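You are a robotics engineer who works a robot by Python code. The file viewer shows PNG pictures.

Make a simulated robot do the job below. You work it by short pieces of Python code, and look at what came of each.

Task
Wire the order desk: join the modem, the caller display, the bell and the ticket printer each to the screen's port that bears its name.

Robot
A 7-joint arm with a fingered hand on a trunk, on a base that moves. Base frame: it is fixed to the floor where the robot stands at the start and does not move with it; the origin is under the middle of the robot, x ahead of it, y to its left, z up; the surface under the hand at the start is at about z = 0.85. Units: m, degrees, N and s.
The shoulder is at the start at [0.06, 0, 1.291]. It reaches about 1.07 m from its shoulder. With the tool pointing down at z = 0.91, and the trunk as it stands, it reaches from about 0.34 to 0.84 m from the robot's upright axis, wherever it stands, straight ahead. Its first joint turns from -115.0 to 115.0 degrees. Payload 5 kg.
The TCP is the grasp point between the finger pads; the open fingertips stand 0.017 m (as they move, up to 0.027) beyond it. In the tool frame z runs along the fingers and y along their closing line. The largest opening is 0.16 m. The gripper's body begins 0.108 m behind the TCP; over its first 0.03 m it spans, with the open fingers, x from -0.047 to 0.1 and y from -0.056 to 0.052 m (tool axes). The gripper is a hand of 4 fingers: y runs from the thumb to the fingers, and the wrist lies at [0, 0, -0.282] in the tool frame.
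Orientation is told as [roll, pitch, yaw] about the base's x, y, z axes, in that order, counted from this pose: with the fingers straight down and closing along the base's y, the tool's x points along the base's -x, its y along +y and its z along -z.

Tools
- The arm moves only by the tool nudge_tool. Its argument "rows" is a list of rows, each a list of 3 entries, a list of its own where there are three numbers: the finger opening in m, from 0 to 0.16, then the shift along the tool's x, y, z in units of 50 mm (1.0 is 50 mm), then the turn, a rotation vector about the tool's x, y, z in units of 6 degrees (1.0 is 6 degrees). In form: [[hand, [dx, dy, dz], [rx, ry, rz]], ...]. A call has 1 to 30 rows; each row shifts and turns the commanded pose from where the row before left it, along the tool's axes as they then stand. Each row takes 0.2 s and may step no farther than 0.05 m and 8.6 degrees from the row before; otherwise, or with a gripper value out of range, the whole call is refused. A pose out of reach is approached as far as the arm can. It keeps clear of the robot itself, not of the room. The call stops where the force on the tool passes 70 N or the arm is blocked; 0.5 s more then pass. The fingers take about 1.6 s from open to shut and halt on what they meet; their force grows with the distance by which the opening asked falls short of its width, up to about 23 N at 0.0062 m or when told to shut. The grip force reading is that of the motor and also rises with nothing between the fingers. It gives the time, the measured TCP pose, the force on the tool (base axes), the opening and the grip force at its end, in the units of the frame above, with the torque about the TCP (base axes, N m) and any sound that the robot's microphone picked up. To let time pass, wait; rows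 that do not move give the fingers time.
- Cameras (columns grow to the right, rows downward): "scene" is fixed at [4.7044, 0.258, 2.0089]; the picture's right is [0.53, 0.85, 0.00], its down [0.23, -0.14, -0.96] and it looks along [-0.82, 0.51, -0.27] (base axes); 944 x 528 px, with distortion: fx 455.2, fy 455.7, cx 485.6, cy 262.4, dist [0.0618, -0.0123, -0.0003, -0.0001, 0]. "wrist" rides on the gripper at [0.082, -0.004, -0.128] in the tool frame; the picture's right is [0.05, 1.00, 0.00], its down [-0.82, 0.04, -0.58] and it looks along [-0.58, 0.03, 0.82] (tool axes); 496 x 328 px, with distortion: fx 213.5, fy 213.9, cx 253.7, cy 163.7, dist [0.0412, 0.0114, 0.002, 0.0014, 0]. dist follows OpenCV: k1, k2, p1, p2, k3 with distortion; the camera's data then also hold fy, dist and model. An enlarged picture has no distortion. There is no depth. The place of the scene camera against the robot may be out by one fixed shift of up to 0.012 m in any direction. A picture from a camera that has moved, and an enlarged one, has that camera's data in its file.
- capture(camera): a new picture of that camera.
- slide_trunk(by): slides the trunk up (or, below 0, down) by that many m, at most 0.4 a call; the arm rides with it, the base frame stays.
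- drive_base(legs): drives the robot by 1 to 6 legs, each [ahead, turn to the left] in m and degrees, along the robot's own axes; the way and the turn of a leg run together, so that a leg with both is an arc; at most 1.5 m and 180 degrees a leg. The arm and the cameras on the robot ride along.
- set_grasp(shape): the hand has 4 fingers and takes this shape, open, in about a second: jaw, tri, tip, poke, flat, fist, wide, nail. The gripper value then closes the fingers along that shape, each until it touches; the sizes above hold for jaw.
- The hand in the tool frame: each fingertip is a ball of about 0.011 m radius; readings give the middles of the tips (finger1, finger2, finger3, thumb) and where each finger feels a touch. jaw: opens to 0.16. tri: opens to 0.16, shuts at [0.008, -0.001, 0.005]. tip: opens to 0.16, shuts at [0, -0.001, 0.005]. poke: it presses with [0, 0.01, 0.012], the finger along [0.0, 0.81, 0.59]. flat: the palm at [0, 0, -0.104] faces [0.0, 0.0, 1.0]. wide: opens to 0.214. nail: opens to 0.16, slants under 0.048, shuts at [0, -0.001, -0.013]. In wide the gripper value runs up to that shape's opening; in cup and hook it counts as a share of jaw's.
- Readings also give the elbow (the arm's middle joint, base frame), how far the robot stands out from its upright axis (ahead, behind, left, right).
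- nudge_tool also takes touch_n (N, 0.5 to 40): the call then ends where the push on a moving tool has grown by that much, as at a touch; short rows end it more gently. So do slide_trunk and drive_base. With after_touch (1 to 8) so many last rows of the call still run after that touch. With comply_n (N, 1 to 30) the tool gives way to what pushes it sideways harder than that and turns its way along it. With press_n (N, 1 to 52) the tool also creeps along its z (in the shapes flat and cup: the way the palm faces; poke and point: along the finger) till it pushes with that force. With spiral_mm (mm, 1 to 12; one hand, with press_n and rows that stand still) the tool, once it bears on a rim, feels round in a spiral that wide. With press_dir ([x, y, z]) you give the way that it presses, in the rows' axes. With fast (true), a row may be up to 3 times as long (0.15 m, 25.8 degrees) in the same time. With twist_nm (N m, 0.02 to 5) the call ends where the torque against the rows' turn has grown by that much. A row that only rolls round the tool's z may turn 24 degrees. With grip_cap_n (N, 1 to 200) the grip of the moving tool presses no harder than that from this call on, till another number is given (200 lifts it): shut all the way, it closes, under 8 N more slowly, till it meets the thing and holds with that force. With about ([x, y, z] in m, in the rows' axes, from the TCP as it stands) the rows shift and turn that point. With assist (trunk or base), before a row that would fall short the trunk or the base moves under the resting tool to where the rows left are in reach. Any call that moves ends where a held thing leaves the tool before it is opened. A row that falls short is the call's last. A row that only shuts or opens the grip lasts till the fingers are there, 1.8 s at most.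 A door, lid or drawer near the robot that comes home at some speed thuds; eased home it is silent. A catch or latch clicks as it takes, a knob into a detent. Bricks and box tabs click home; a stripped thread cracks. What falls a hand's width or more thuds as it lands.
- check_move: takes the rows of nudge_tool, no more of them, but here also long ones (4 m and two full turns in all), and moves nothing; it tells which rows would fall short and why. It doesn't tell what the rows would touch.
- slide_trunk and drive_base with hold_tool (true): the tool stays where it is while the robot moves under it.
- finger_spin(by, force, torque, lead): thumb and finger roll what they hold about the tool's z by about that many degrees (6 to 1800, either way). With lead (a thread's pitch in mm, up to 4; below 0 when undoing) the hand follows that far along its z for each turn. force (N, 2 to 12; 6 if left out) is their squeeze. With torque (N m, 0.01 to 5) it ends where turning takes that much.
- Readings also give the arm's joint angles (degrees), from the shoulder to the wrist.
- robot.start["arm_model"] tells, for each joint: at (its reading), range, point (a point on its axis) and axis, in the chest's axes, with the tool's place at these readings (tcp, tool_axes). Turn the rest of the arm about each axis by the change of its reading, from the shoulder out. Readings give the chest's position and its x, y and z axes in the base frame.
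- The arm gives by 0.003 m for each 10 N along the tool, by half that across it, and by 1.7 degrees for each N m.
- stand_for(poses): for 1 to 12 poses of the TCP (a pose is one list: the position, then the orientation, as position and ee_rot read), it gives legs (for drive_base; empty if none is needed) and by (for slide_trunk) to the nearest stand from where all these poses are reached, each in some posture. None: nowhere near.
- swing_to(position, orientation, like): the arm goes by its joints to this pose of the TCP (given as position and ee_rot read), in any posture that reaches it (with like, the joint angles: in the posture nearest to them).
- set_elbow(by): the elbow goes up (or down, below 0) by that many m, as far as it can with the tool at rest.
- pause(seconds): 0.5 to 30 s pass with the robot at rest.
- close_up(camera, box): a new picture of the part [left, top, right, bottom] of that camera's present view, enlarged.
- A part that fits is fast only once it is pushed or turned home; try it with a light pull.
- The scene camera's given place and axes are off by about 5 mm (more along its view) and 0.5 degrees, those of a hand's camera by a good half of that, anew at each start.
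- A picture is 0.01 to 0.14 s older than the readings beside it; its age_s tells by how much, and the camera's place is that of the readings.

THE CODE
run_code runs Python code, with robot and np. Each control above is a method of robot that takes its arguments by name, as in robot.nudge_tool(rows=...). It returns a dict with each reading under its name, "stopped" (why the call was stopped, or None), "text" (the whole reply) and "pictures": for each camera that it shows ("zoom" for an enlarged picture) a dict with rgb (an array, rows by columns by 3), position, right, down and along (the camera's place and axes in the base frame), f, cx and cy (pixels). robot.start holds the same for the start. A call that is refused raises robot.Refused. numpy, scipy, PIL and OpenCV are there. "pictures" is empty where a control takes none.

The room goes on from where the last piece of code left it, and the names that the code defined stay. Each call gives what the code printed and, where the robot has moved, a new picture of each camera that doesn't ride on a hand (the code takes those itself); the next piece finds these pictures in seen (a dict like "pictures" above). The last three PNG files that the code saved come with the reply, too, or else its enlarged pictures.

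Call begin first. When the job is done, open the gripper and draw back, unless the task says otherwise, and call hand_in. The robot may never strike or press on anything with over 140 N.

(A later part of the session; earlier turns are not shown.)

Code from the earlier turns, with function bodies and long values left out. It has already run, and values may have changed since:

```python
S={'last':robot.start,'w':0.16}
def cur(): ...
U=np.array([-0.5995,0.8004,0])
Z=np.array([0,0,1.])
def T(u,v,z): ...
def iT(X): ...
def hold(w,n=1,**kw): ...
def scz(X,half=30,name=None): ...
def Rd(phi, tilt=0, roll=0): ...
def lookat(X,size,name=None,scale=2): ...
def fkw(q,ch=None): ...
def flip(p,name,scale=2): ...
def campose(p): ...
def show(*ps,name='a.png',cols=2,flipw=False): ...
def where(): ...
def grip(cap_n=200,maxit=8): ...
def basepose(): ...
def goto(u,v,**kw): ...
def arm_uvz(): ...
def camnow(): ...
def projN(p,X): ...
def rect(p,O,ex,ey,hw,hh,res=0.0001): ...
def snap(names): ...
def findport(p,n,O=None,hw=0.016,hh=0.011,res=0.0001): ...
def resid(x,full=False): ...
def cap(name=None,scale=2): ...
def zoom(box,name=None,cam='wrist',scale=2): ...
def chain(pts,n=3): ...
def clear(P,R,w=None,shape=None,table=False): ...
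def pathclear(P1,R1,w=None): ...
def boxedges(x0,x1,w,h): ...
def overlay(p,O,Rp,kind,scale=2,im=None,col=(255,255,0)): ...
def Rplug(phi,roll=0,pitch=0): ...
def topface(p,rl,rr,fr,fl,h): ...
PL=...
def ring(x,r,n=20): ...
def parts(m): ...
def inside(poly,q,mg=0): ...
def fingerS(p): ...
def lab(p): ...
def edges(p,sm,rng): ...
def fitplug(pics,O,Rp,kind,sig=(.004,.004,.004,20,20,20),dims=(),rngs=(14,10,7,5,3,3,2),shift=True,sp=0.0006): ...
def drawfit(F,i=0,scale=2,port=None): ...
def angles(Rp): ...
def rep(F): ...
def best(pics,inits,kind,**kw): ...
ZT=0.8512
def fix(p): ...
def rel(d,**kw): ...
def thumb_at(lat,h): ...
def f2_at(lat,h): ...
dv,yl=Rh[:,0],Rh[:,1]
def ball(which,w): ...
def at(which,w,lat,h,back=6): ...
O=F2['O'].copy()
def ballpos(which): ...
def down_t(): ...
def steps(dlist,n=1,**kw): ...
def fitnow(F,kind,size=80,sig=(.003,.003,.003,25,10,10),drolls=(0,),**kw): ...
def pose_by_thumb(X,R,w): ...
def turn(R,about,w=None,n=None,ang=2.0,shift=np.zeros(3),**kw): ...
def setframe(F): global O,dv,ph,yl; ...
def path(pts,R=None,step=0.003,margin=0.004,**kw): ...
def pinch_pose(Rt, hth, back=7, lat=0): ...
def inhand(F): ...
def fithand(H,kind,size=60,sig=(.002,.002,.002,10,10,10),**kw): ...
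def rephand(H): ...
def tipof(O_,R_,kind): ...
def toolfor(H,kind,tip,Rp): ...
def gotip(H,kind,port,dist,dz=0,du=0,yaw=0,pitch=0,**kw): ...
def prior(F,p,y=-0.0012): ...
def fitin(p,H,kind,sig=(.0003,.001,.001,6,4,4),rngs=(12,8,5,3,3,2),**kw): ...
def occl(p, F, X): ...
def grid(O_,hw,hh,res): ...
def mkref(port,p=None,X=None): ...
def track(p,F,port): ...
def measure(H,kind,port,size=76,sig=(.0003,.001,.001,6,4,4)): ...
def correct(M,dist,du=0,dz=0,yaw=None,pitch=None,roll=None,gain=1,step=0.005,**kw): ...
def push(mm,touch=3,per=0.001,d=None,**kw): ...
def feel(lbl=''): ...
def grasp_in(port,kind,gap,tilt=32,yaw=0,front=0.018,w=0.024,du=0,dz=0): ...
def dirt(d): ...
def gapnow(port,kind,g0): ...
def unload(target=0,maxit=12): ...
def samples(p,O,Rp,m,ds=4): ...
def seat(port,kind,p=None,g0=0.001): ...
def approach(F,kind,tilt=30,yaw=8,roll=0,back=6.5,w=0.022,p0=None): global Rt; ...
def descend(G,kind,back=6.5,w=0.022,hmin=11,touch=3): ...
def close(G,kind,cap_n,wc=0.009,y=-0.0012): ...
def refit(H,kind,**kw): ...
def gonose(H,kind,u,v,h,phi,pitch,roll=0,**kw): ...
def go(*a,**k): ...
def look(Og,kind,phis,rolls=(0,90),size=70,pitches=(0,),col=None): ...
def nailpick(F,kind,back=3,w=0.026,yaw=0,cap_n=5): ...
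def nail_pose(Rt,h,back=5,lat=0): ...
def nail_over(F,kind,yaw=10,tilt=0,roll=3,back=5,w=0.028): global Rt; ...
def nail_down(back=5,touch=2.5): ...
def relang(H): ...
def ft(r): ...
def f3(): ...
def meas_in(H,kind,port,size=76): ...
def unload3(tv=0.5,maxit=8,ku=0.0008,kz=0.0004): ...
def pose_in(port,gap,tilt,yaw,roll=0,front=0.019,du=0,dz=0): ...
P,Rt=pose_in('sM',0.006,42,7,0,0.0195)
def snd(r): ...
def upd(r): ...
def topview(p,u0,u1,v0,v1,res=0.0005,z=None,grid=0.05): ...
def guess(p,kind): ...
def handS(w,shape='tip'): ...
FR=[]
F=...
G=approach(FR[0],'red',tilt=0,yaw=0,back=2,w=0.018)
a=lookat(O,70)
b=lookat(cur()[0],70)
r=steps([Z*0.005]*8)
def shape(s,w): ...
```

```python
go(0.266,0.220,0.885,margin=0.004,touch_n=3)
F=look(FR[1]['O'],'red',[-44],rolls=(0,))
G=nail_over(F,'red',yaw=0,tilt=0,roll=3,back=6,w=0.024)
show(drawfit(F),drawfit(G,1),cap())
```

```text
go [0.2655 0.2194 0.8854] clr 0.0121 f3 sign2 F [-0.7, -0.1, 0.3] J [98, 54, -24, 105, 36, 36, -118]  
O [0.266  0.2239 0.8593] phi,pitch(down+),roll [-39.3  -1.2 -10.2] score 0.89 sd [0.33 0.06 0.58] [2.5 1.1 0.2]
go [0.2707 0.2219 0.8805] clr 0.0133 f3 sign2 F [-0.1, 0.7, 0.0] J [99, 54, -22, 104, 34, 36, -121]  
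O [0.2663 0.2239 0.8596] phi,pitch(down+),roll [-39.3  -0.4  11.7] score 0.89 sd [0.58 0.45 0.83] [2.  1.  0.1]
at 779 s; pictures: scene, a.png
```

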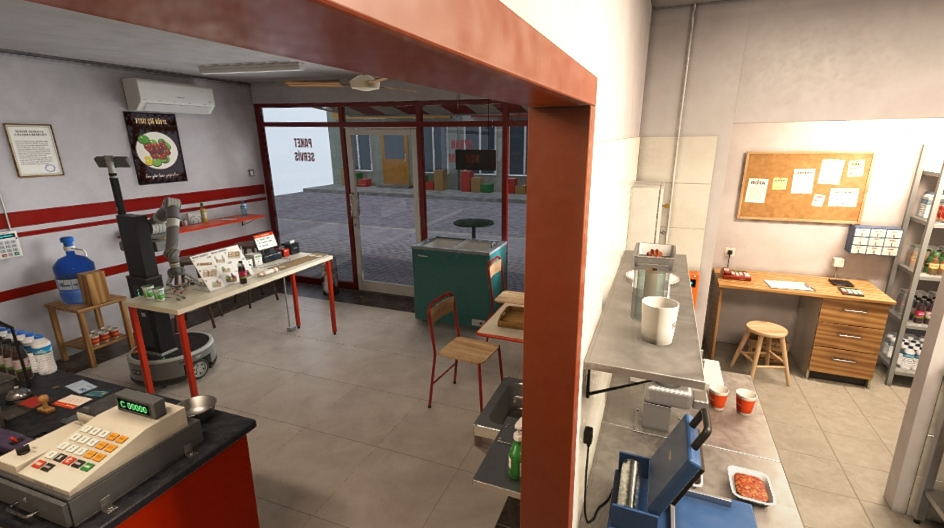

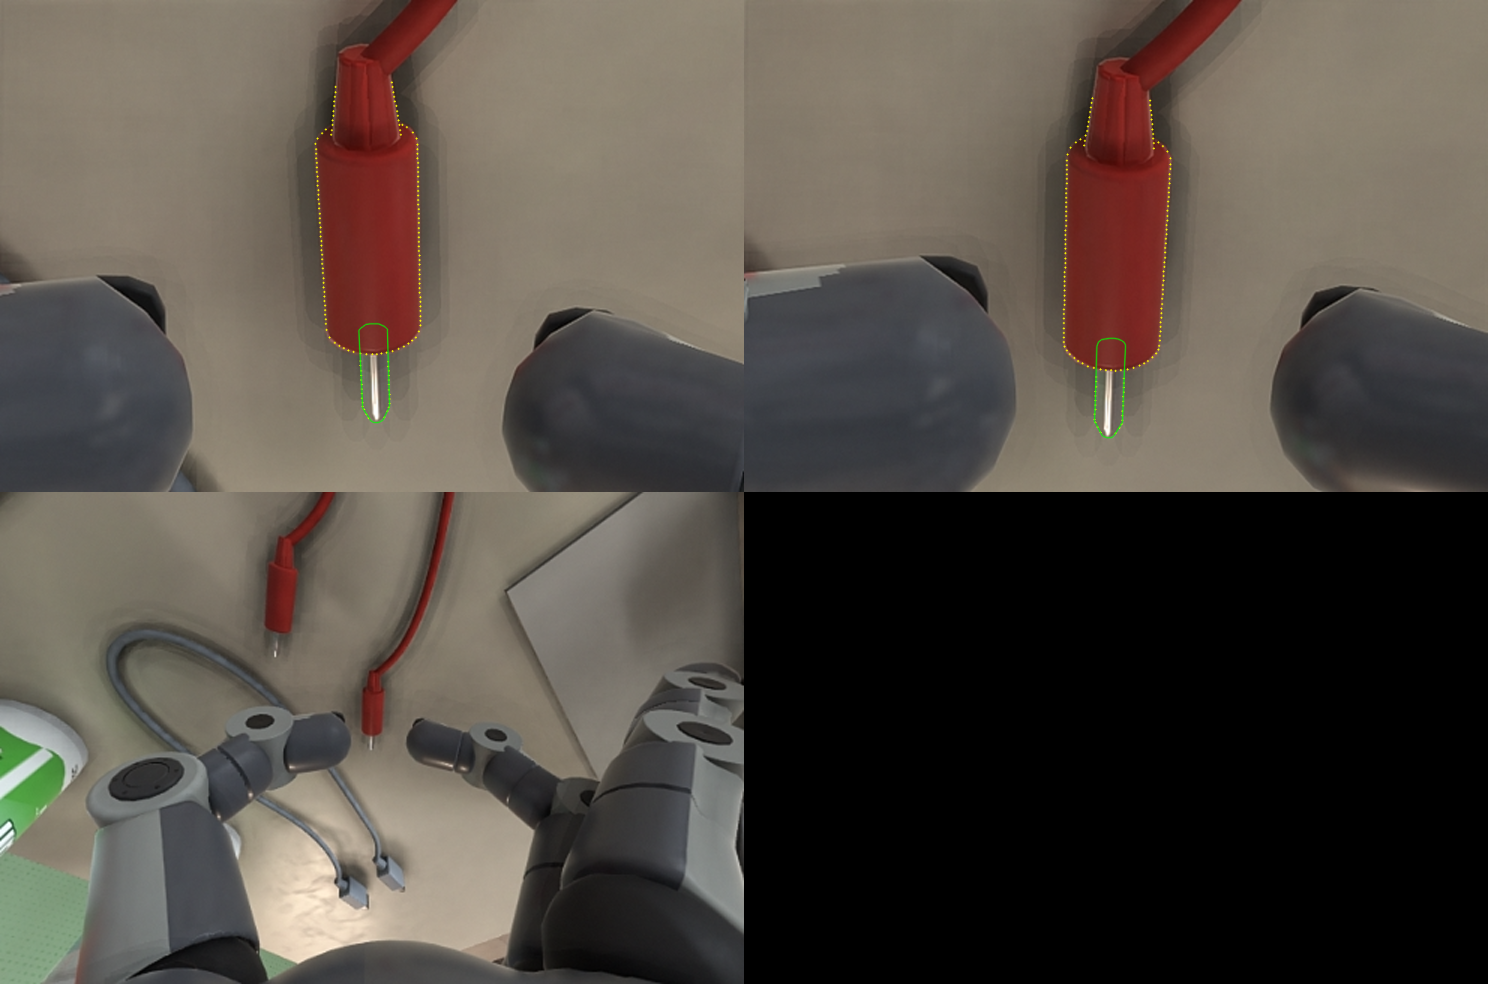

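```python
def nail_down(back=5,touch=2.5,lat=0):
    go(*iT(nail_pose(Rt,20,back,lat)),Rt,margin=0.001,step=0.008)
    r=path([nail_pose(Rt,7,back,lat)],step=0.001,touch_n=touch,margin=-0.01); print((r['stopped'] or '')[:20],iT(cur()[0]),r['contact_force'],r.get('touch'),ballpos('t'),ballpos('f'))
    return r
def nail_close(G,kind,cap_n=5):
    r=hold(0.0,8,grip_cap_n=cap_n,press_n=3); print(ft(r),r.get('touch'),r['contact_force'],ballpos('t'),ballpos('f'),iT(cur()[0]))
    p=lookat(O,66); A=fitplug([p],O,G['R'],kind,sig=(.002,.002,.001,1 if kind=='red' else 6,4,8)); rep(A); H=inhand(A); print(np.round(H[0]*1000,1),relang(H)); return A
G['R']=Rplug(*angles(G['R'])[[0]],0,angles(G['R'])[1])
r=nail_down(back=6); a=lookat(O,66)
A=nail_close(G,'red'); H=inhand(A)
show(a,drawfit(A))
```

```text
go [0.2707 0.22   0.8578] clr 0.0143 f1 signbase F [-0.3, -0.1, 0.5] J [100, 56, -21, 104, 37, 33, -121]  
stopped in row 13: t [0.2704 0.2195 0.849 ] [-0.6, 0.8, 1.1] [None, None, None, [0.0002, -0.0249, -0.0023]] [-25.2  10.7   5.9] [22.5 10.6  5.8]
w 0.0061 g 5.3 f1 [30.2, 110.8, -3.7] f2 [0.0, 11.6, -12.0] f3 [-29.3, 105.9, -0.6] th [-0.3, -15.3, -14.4] [[0.0301, 0.1104, 0.0041], [0.0005, 0.0047, -0.0092], [-0.0303, 0.1047, 0.0082], [-0.0006, -0.0063, -0.009]] [-0.8, 3.0, 4.8] [-15.1  13.2   6.3] [11.9 12.5  6.6] [0.2712 0.2195 0.851 ]
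O [0.2669 0.2242 0.8609] phi,pitch(down+),roll [-38.4   1.7  -0. ] score 0.78 sd [0.35 0.05 0.46] [1.  0.5 0.1]
[-6.1 -0.8 -9.8] [-0.8  2.1  3.9]
at 787 s; pictures: scene, a.png
```

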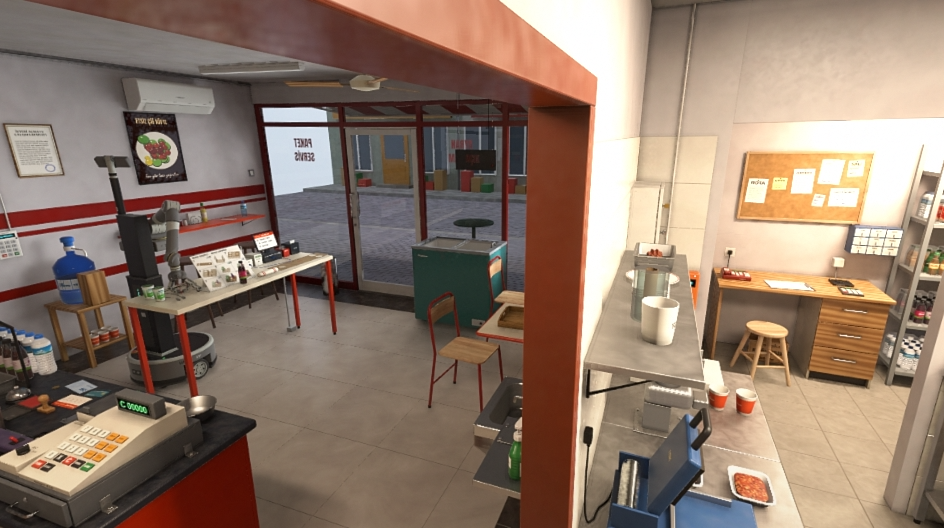

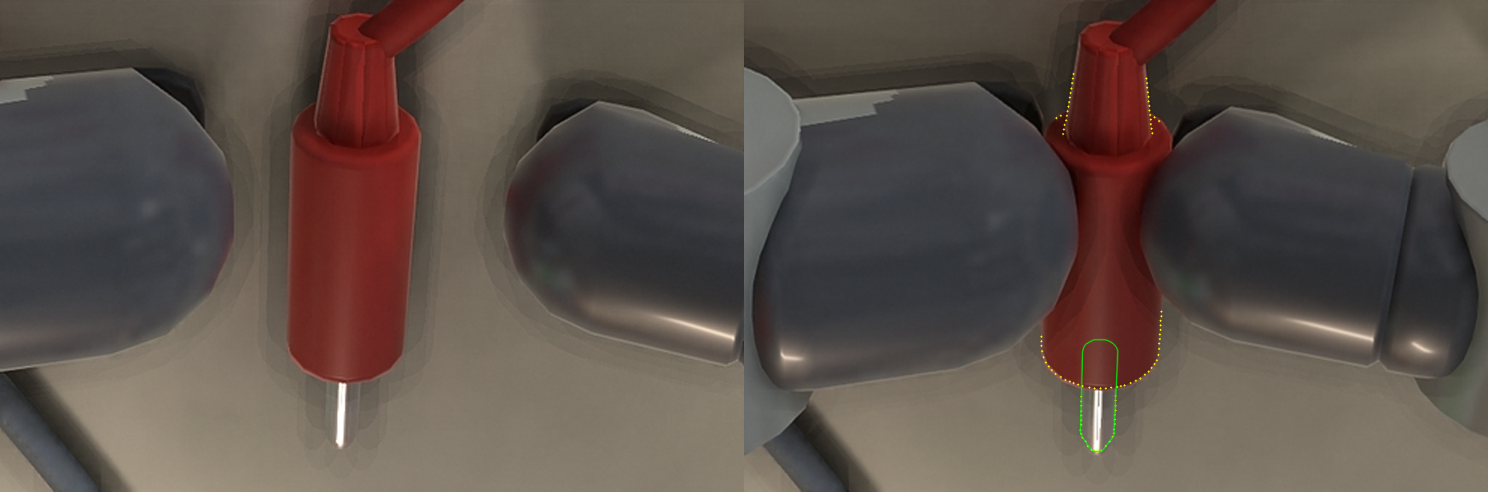

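```python
PL['red'].update(L=0.026,W=0.0119,H=0.0119,tl=0.0134,tw=0.00355,th=0.00355,r0=0.00405,r1=0.00283)
def rf(H,kind,sig=None,size=66):
    sig=sig or ((.0005,.001,.0007,1,5,4) if kind=='red' else (.0005,.001,.0007,6,5,4))
    upd(robot.pause(seconds=0.5)); P,R=cur(); p=lookat(P+R@H[0],size); A=fitin(p,H,kind,sig=sig); Hn=inhand(A); print('inhand',np.round(Hn[0]*1000,1),relang(Hn),'%.2f'%A['score'],'w',S['last']['width'],'g',S['last']['gripper_force']); return A
H=(H[0]+np.array([-0.0012,0,0.002]),H[1])
r=steps([Z*0.002]*10); print(ft(r),r['stopped'])
A=rf(H,'red'); H=inhand(A)
r=hold(0.0,5,grip_cap_n=9); print(ft(r),r.get('touch'))
upd(robot.pause(seconds=3))
A2=rf(H,'red'); H=inhand(A2)
show(drawfit(A),drawfit(A2))
```

```text
w 0.0061 g 4.4 f1 [30.4, 106.3, -0.3] f2 [0.0, 11.6, -12.0] f3 [-30.2, 100.3, 2.1] th [-0.3, -15.3, -14.4] None
inhand [-7.7 -0.8 -8. ] [-0.9  2.4  4.1] 0.83 w 0.0061 g 5.0
w 0.0044 g 8.9 f1 [29.9, 107.5, -1.0] f2 [0.0, 11.6, -12.0] f3 [-30.0, 102.9, 0.1] th [-0.3, -15.3, -14.4] [None, [-0.0014, 0.0045, -0.0031], None, [-0.0007, -0.0071, -0.0046]]
inhand [-6.6 -1.1 -6.2] [0.1 3.1 4.5] 0.81 w 0.0041 g 9.3
at 795 s; pictures: scene, a.png
```

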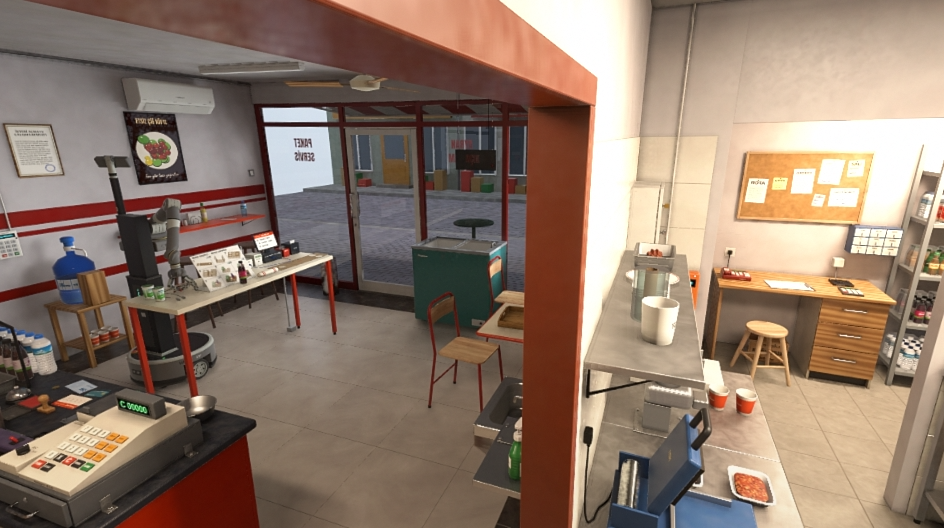

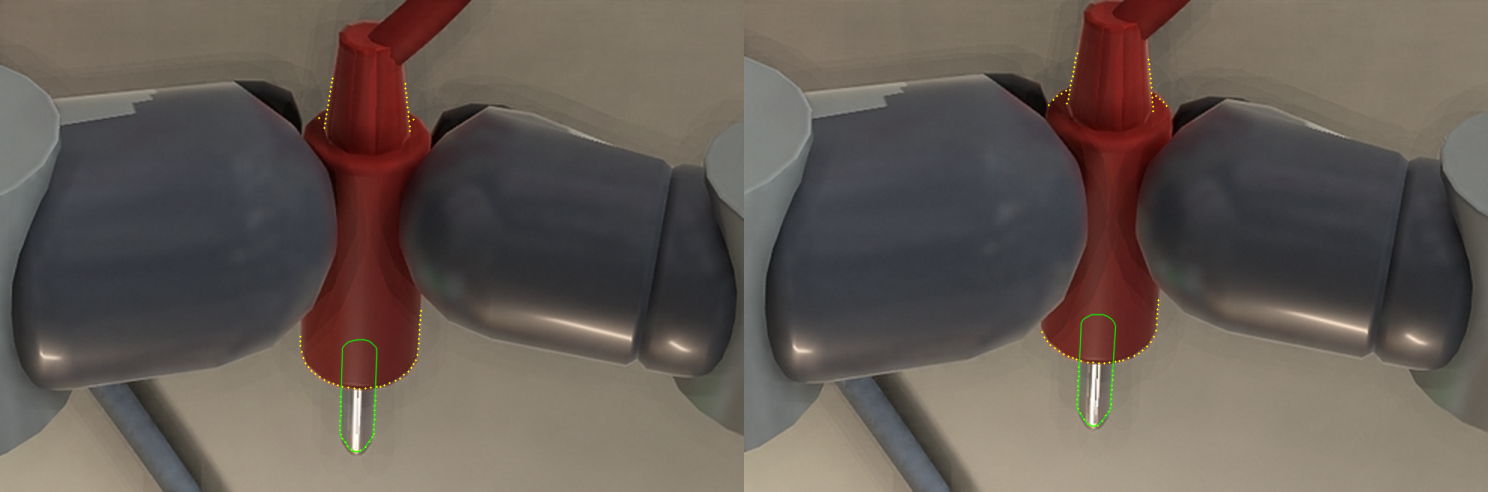

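```python
for i in range(3):
    r=upd(robot.pause(seconds=3)); print(r['width'],r.get('touch'),r['fingertips'][1],r['fingertips'][3]); A=rf(H,'red'); H=inhand(A)
show(drawfit(A),cap())
```

```text
0.0041 [None, [-0.0009, 0.0042, -0.0034], None, [-0.0015, -0.0072, -0.004]] [0.0, 0.0116, -0.012] [-0.0003, -0.0153, -0.0144]
inhand [-6.6 -1.1 -6.1] [0.1 2.9 4.5] 0.79 w 0.0041 g 9.1
0.0041 [None, [-0.0011, 0.0043, -0.0034], None, [-0.0018, -0.0068, -0.0047]] [0.0, 0.0116, -0.012] [-0.0003, -0.0153, -0.0144]
inhand [-6.6 -1.1 -6.1] [0.2 2.8 4.5] 0.79 w 0.0041 g 8.7
0.0041 [None, [-0.0013, 0.0044, -0.003], None, [-0.0004, -0.0064, -0.0037]] [0.0, 0.0116, -0.012] [-0.0003, -0.0153, -0.0144]
inhand [-6.6 -1.1 -6.1] [0.2 2.8 4.5] 0.79 w 0.0041 g 9.4
at 806 s; pictures: scene, a.png
```

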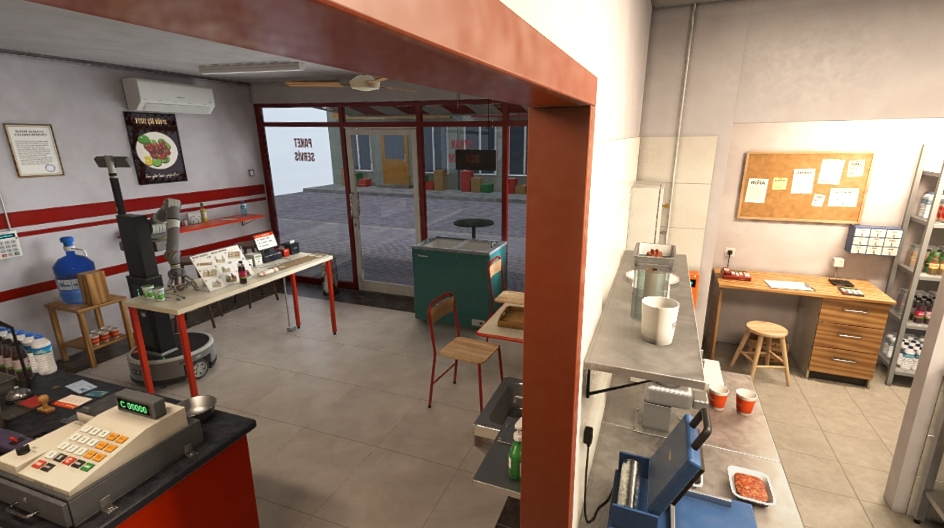

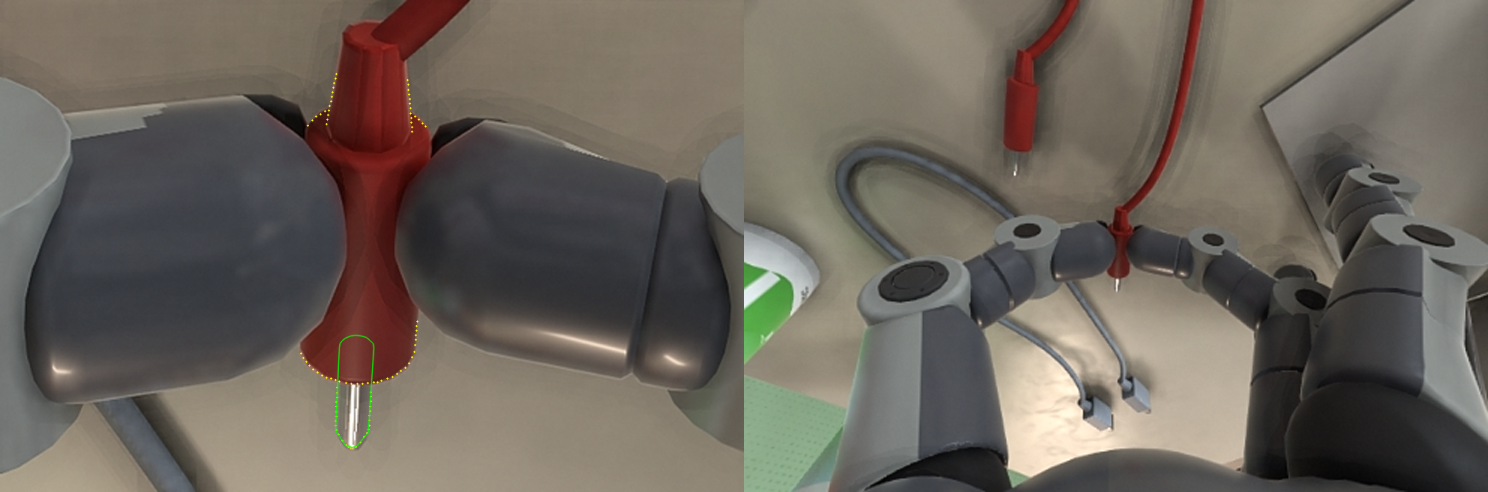

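```python
go(0.275,0.16,0.90,step=0.01,margin=0.005)
go(0.30,0.125,0.96,Rd(-110,0,0),step=0.012,ang=4)
go(0.38,0.11,1.02,Rd(-180,0,0),step=0.012,ang=4)
upd(robot.pause(seconds=0.5)); a=cap(); A=rf(H,'red'); H=inhand(A)
show(a,scz(T(0.36,0.12,0.92),22))
```

```text
go [0.2746 0.157  0.8991] clr 0.0088 f1 signbase F [0.2, -0.5, -0.3] J [102, 46, -20, 116, 37, 28, -125]  
go [0.3006 0.1273 0.9614] clr 0.039 f1 signbase F [0.2, 0.2, -0.4] J [78, 44, -45, 124, 46, 42, -64]  
go [0.3794 0.1096 1.0194] clr 0.0386 cam sign7 F [0.4, 0.2, 0.2] J [48, 46, -69, 133, 48, 57, 3]  
inhand [-6.8 -1.1 -5.9] [-0.   0.9  4.6] 0.98 w 0.0041 g 9.8
at 817 s; pictures: scene, a.png
```

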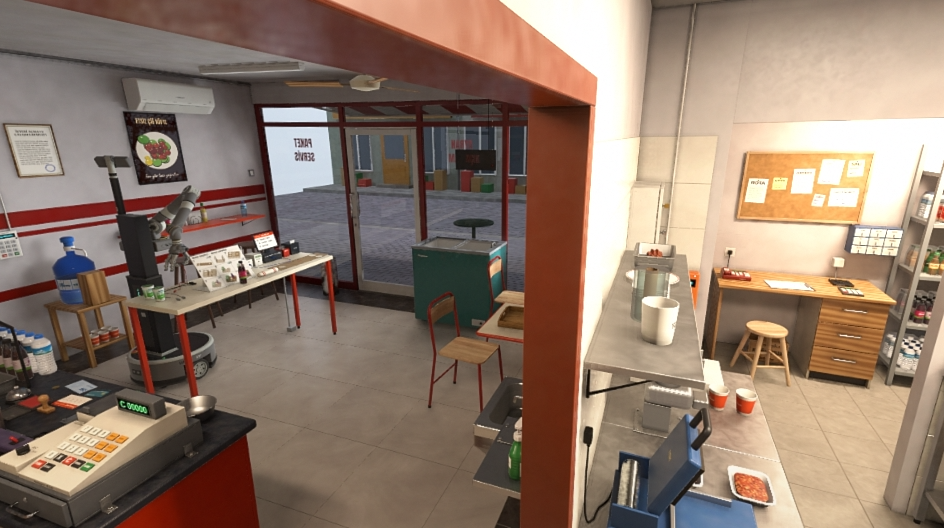

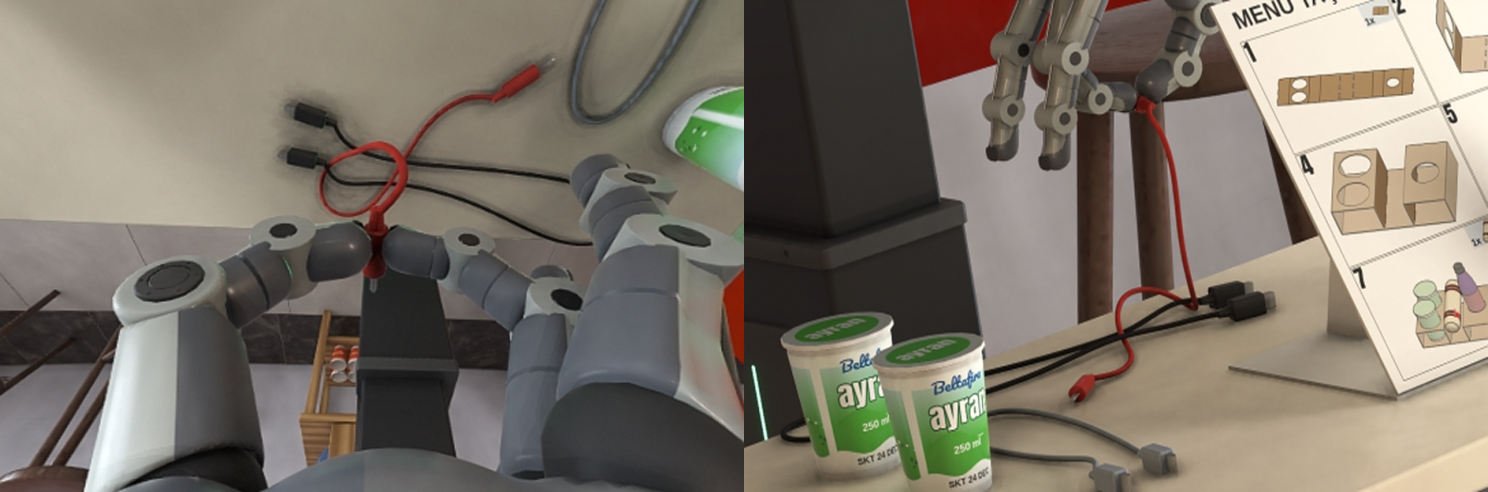

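```python
ims=[]
for (u,v,z) in((0.47,0.11,1.03),(0.54,0.11,1.03),(0.60,0.11,1.04)):
    r=go(u,v,z,step=0.005,touch_n=2.5)
    ims+=[cap(),scz(T(0.42,0.1,0.9),20)]
    if r['stopped']: break
show(*ims)
```

```text
go [0.4712 0.1075 1.0309] clr 0.0439 cam sign7 F [-0.4, 1.2, -1.0] J [30, 46, -74, 135, 48, 59, 15]  
go [0.5398 0.1109 1.0336] clr 0.0486 cam sign7 F [0.0, 0.0, -0.7] J [19, 48, -75, 134, 48, 61, 25]  
go [0.5998 0.1094 1.038 ] clr 0.0506 cam sign7 F [0.0, -0.5, -0.9] J [11, 49, -76, 132, 47, 64, 34]
at 828 s; pictures: scene, a.png
```

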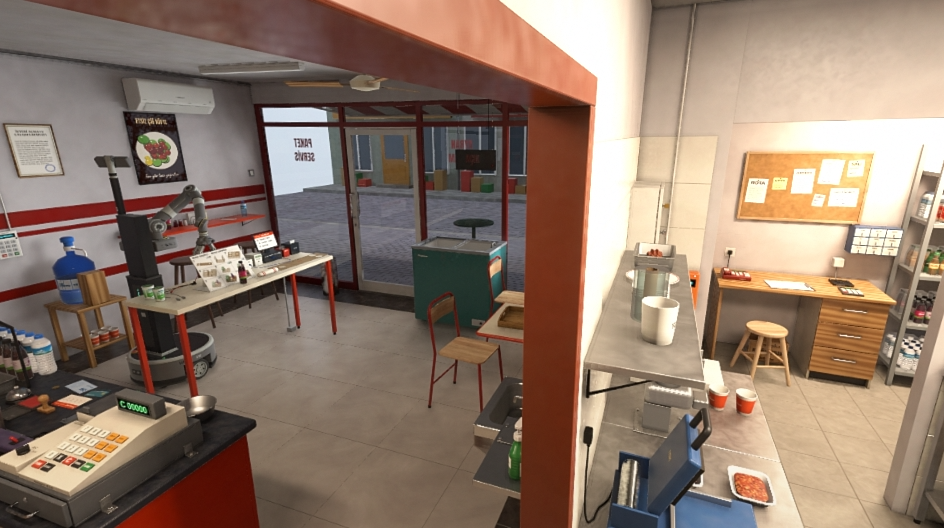

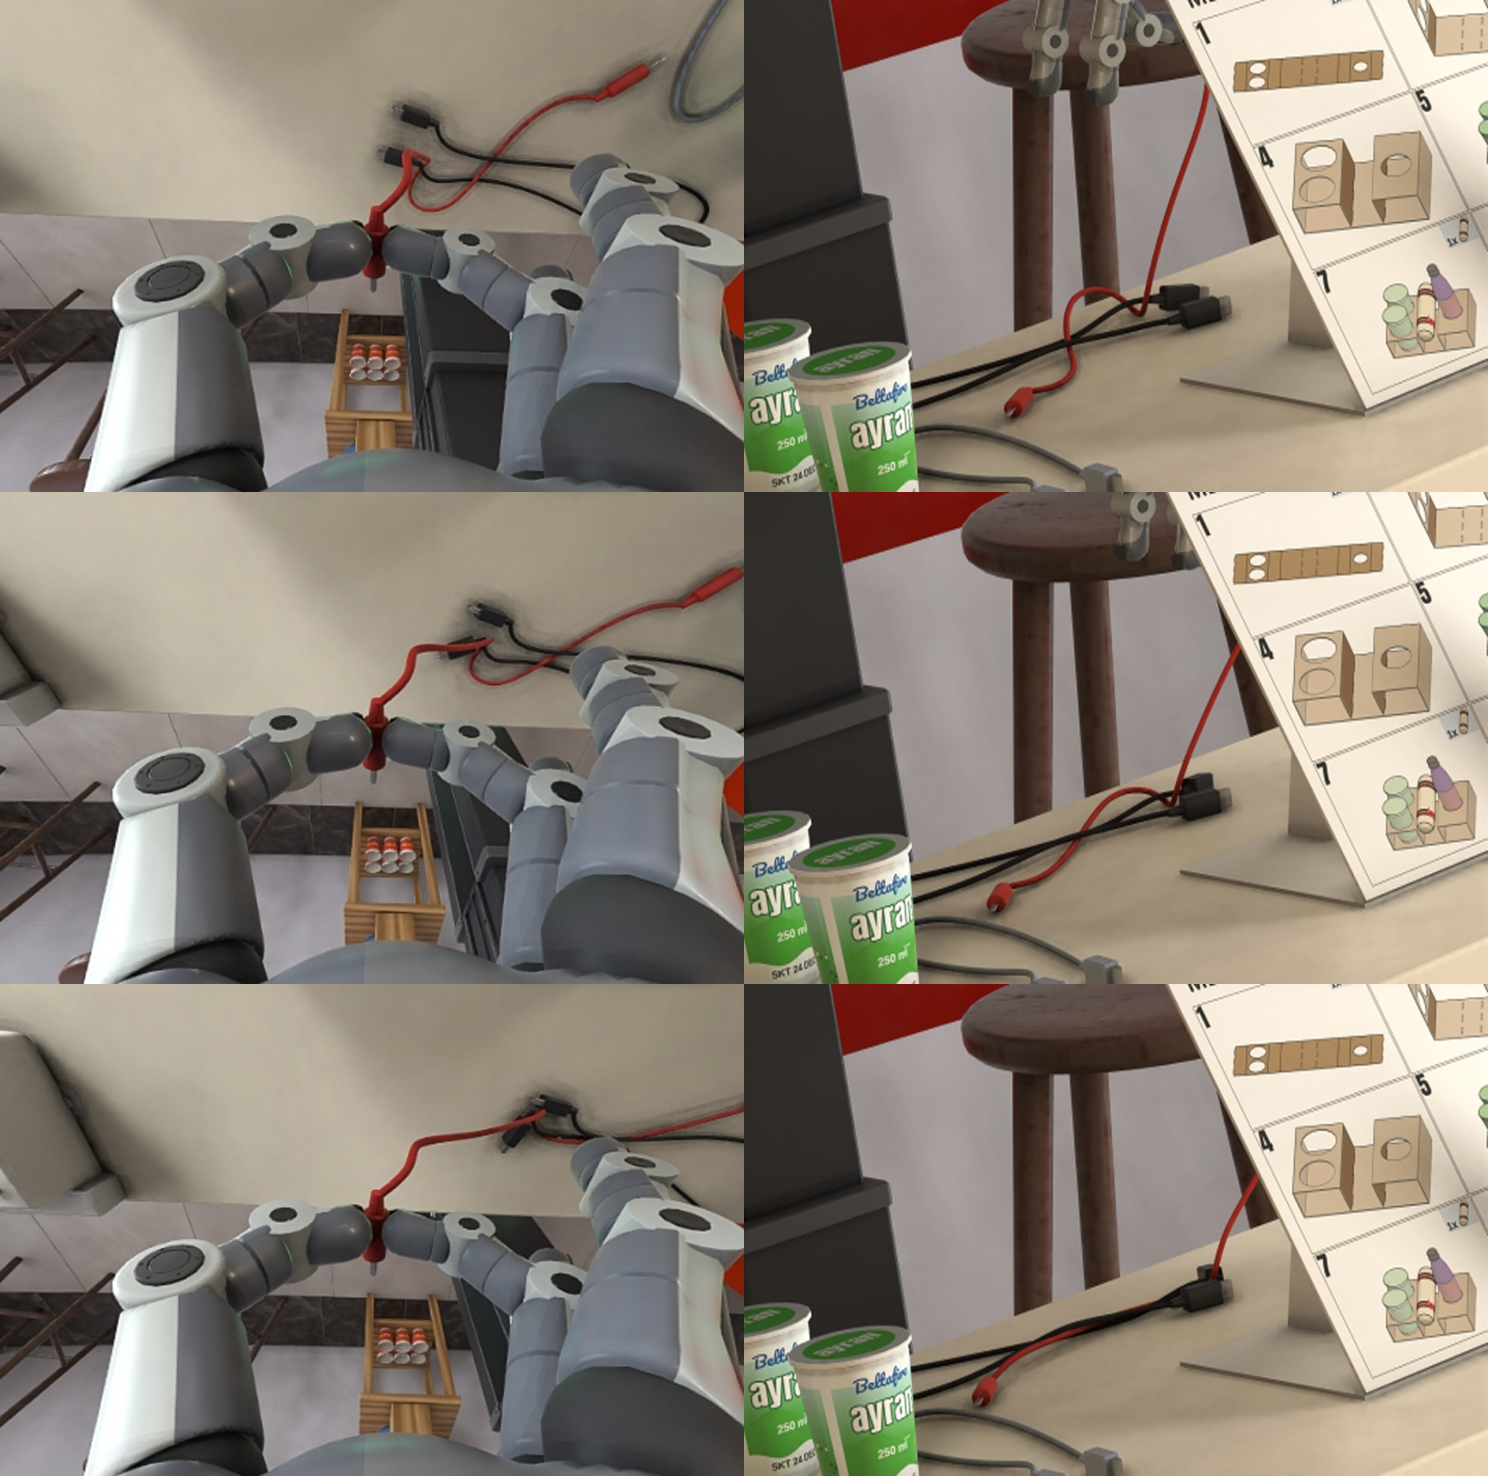

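```python
ims=[lookat(T(0.455,0.09,ZT+0.005),60)]
for (u,v,z) in((0.54,0.10,1.09),(0.53,0.10,1.14),(0.53,0.10,1.18)):
    r=go(u,v,z,step=0.005,touch_n=2.5)
    ims+=[lookat(T(0.455,0.09,ZT+0.015),70)]
    if r['stopped']: break
show(*ims,scz(T(0.42,0.1,0.9),20),cap())
```

```text
go [0.5408 0.1008 1.0881] clr 0.0591 cam sign7 F [0.1, -0.6, -0.3] J [11, 42, -85, 135, 36, 66, 30]  
go [0.5299 0.0987 1.1414] clr 0.1046 cam sign7 F [-0.2, -0.7, -0.3] J [6, 39, -95, 133, 26, 72, 32]  
go [0.5289 0.1013 1.1795] clr 0.1143 f1 sign7 F [-0.4, -1.2, 0.1] J [2, 38, -101, 130, 20, 77, 32]
at 836 s; pictures: scene, a.png
```

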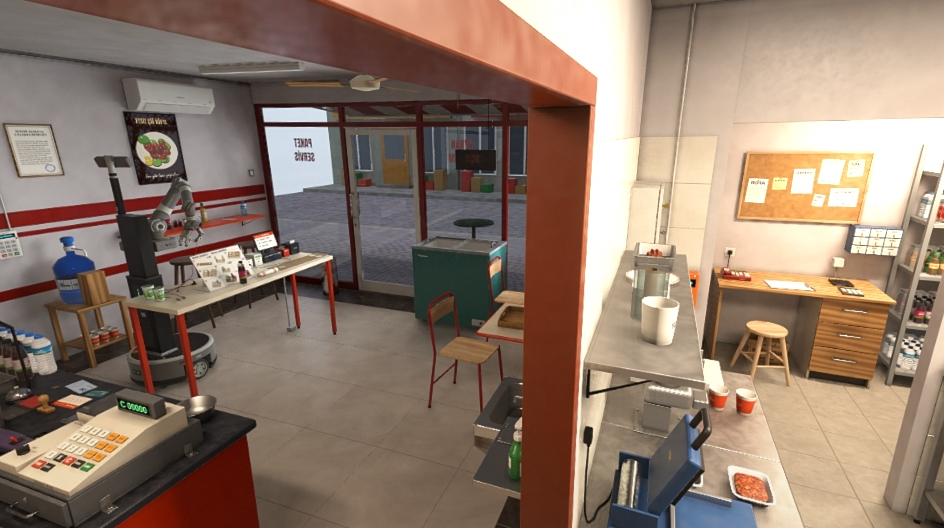

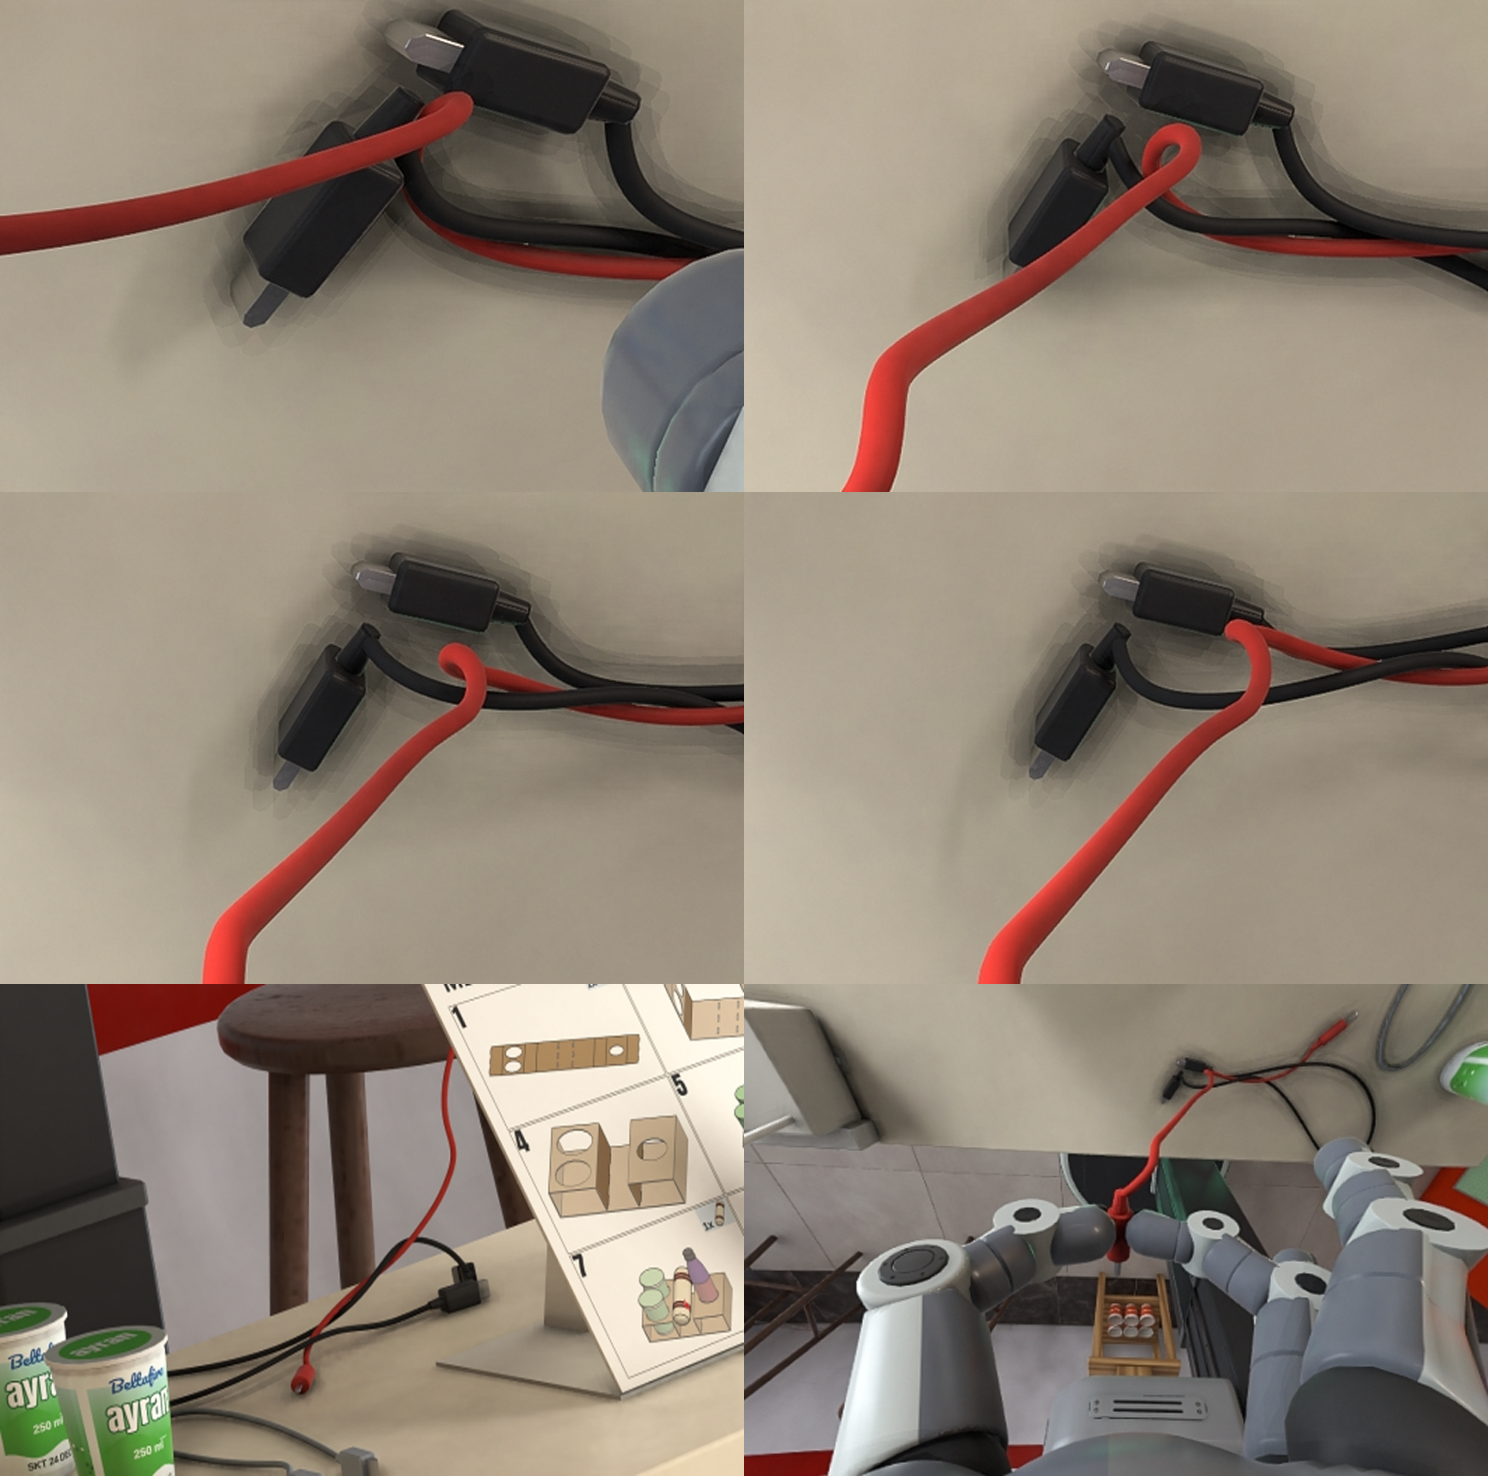

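```python
ims=[]
for (u,v,z) in((0.53,0.11,1.22),(0.53,0.11,1.26),(0.53,0.11,1.30)):
    r=go(u,v,z,step=0.005,touch_n=2.5)
    ims+=[lookat(T(0.39,0.10,ZT+0.03),110),scz(T(0.40,0.1,0.93),20)]
    if r['stopped']: break
show(*ims)
```

```text
go [0.5299 0.1112 1.2211] clr 0.124 f1 sign7 F [0.0, -0.1, -0.4] J [0, 37, -105, 125, 14, 84, 33]  
go [0.5306 0.1101 1.2581] clr 0.1439 f1 sign7 F [0.3, 0.0, -0.5] J [-3, 36, -110, 122, 8, 90, 33]  
go [0.5296 0.1088 1.3018] clr 0.1713 f1 sign7 F [-0.6, 0.4, 0.3] J [-5, 35, -114, 117, 2, 96, 32]
at 843 s; pictures: scene, a.png
```

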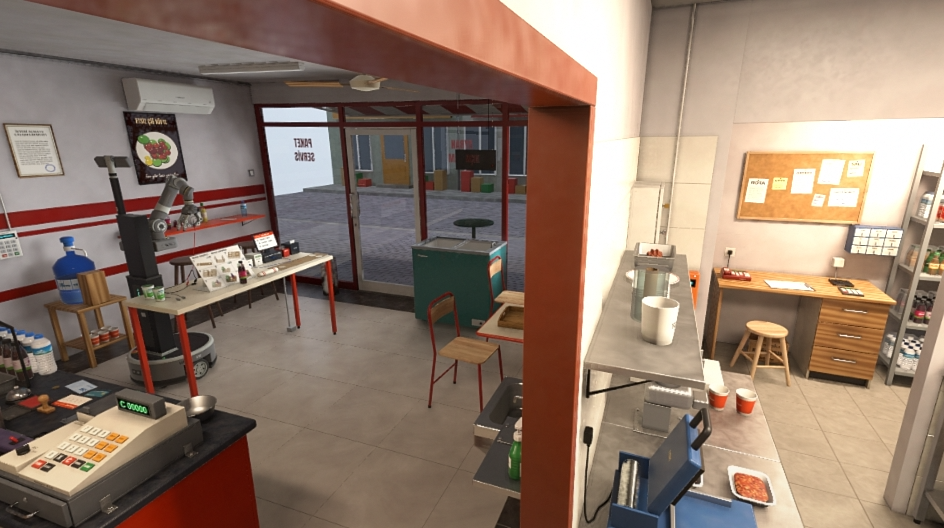

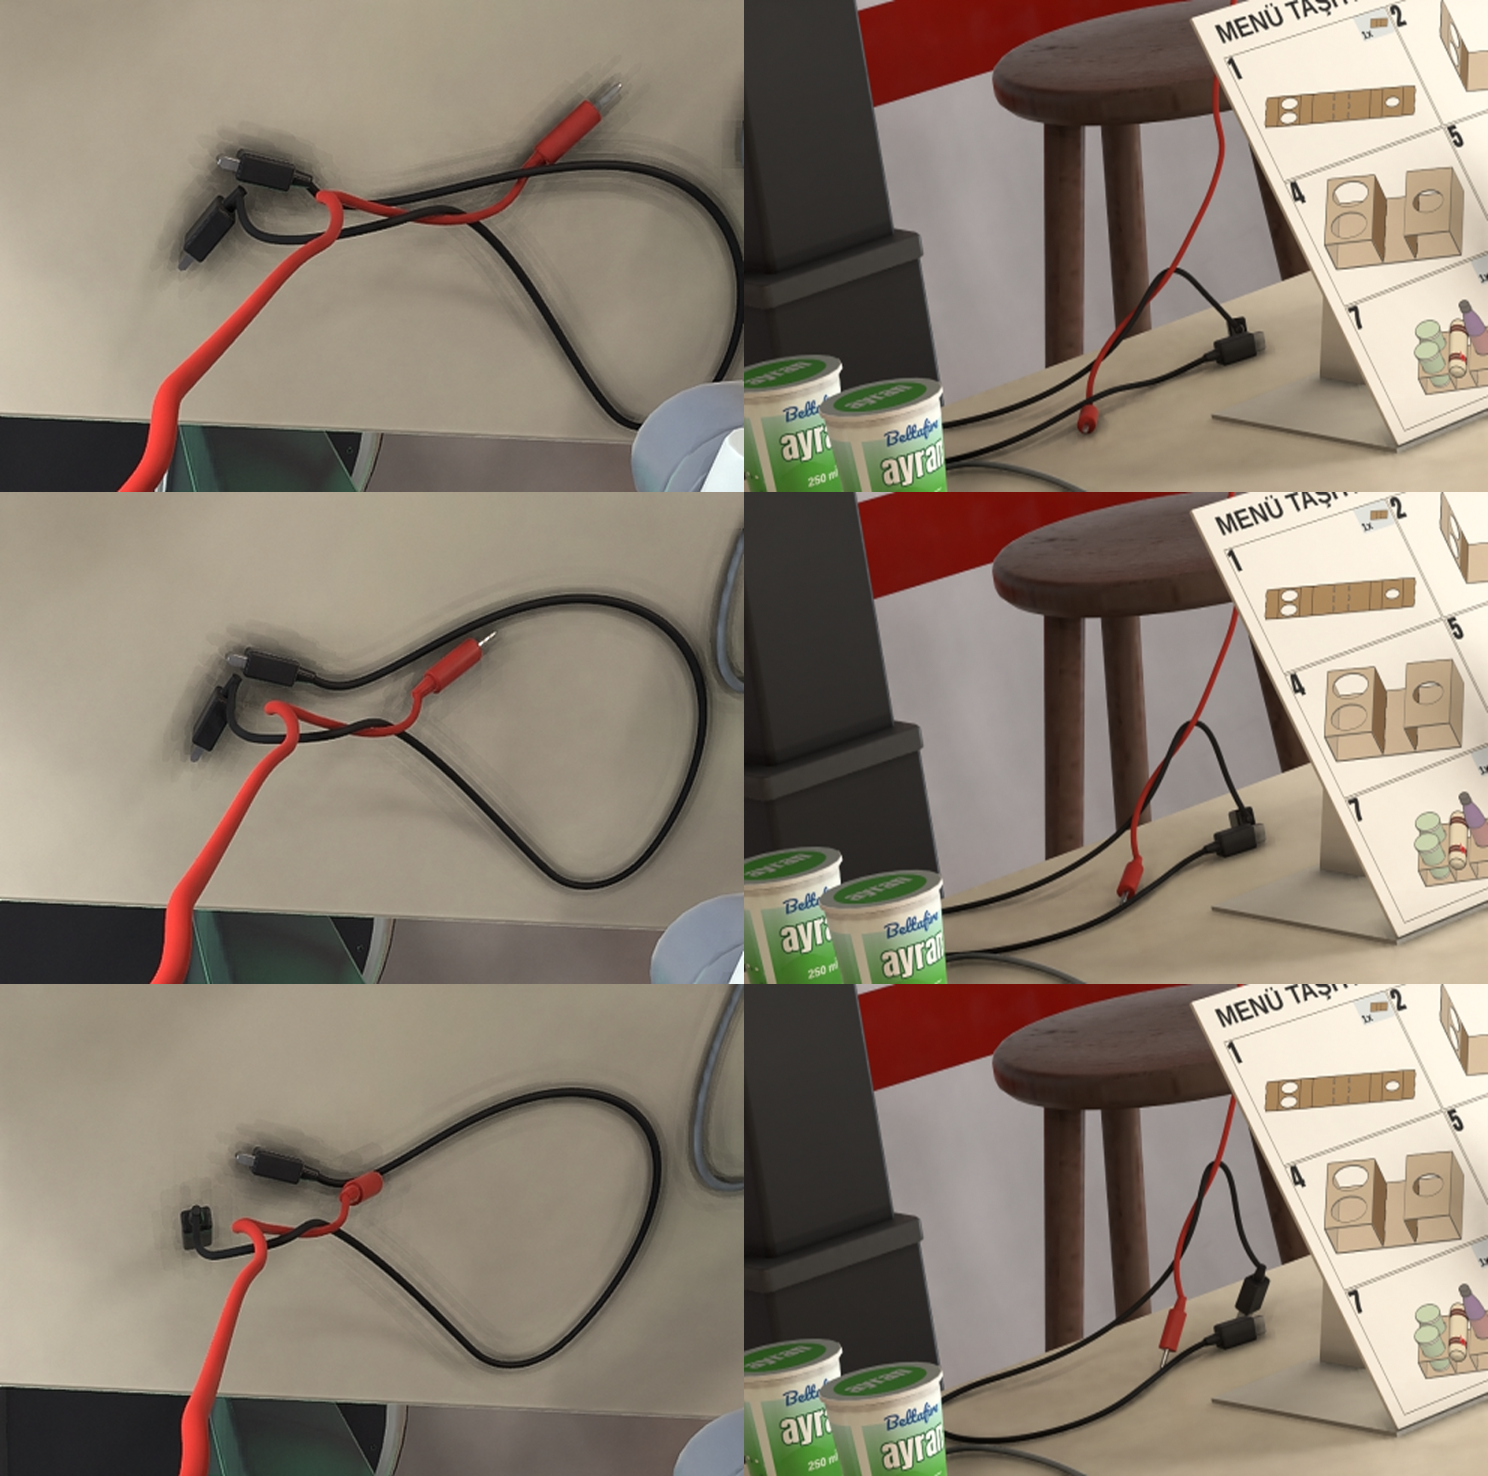

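```python
go(0.52,0.135,1.295,step=0.005)
ims=[]
for k in range(2):
    r=steps([U*0.012+Z*0.006,-U*0.012-Z*0.006,-U*0.012+Z*0.006,U*0.012-Z*0.006]*3); upd(robot.pause(seconds=1.5))
    ims+=[lookat(T(0.42,0.11,ZT+0.04),110),scz(T(0.42,0.1,0.93),20)]
A=rf(H,'red')
show(*ims)
```

```text
go [0.519  0.1345 1.2946] clr 0.1824 f1 sign7 F [-0.8, -0.6, -0.4] J [2, 33, -108, 114, 4, 94, 33]  
inhand [-6.7 -1.4 -5.7] [ 0.1 -0.2  4.7] 0.95 w 0.0036 g 9.1
at 854 s; pictures: scene, a.png
```

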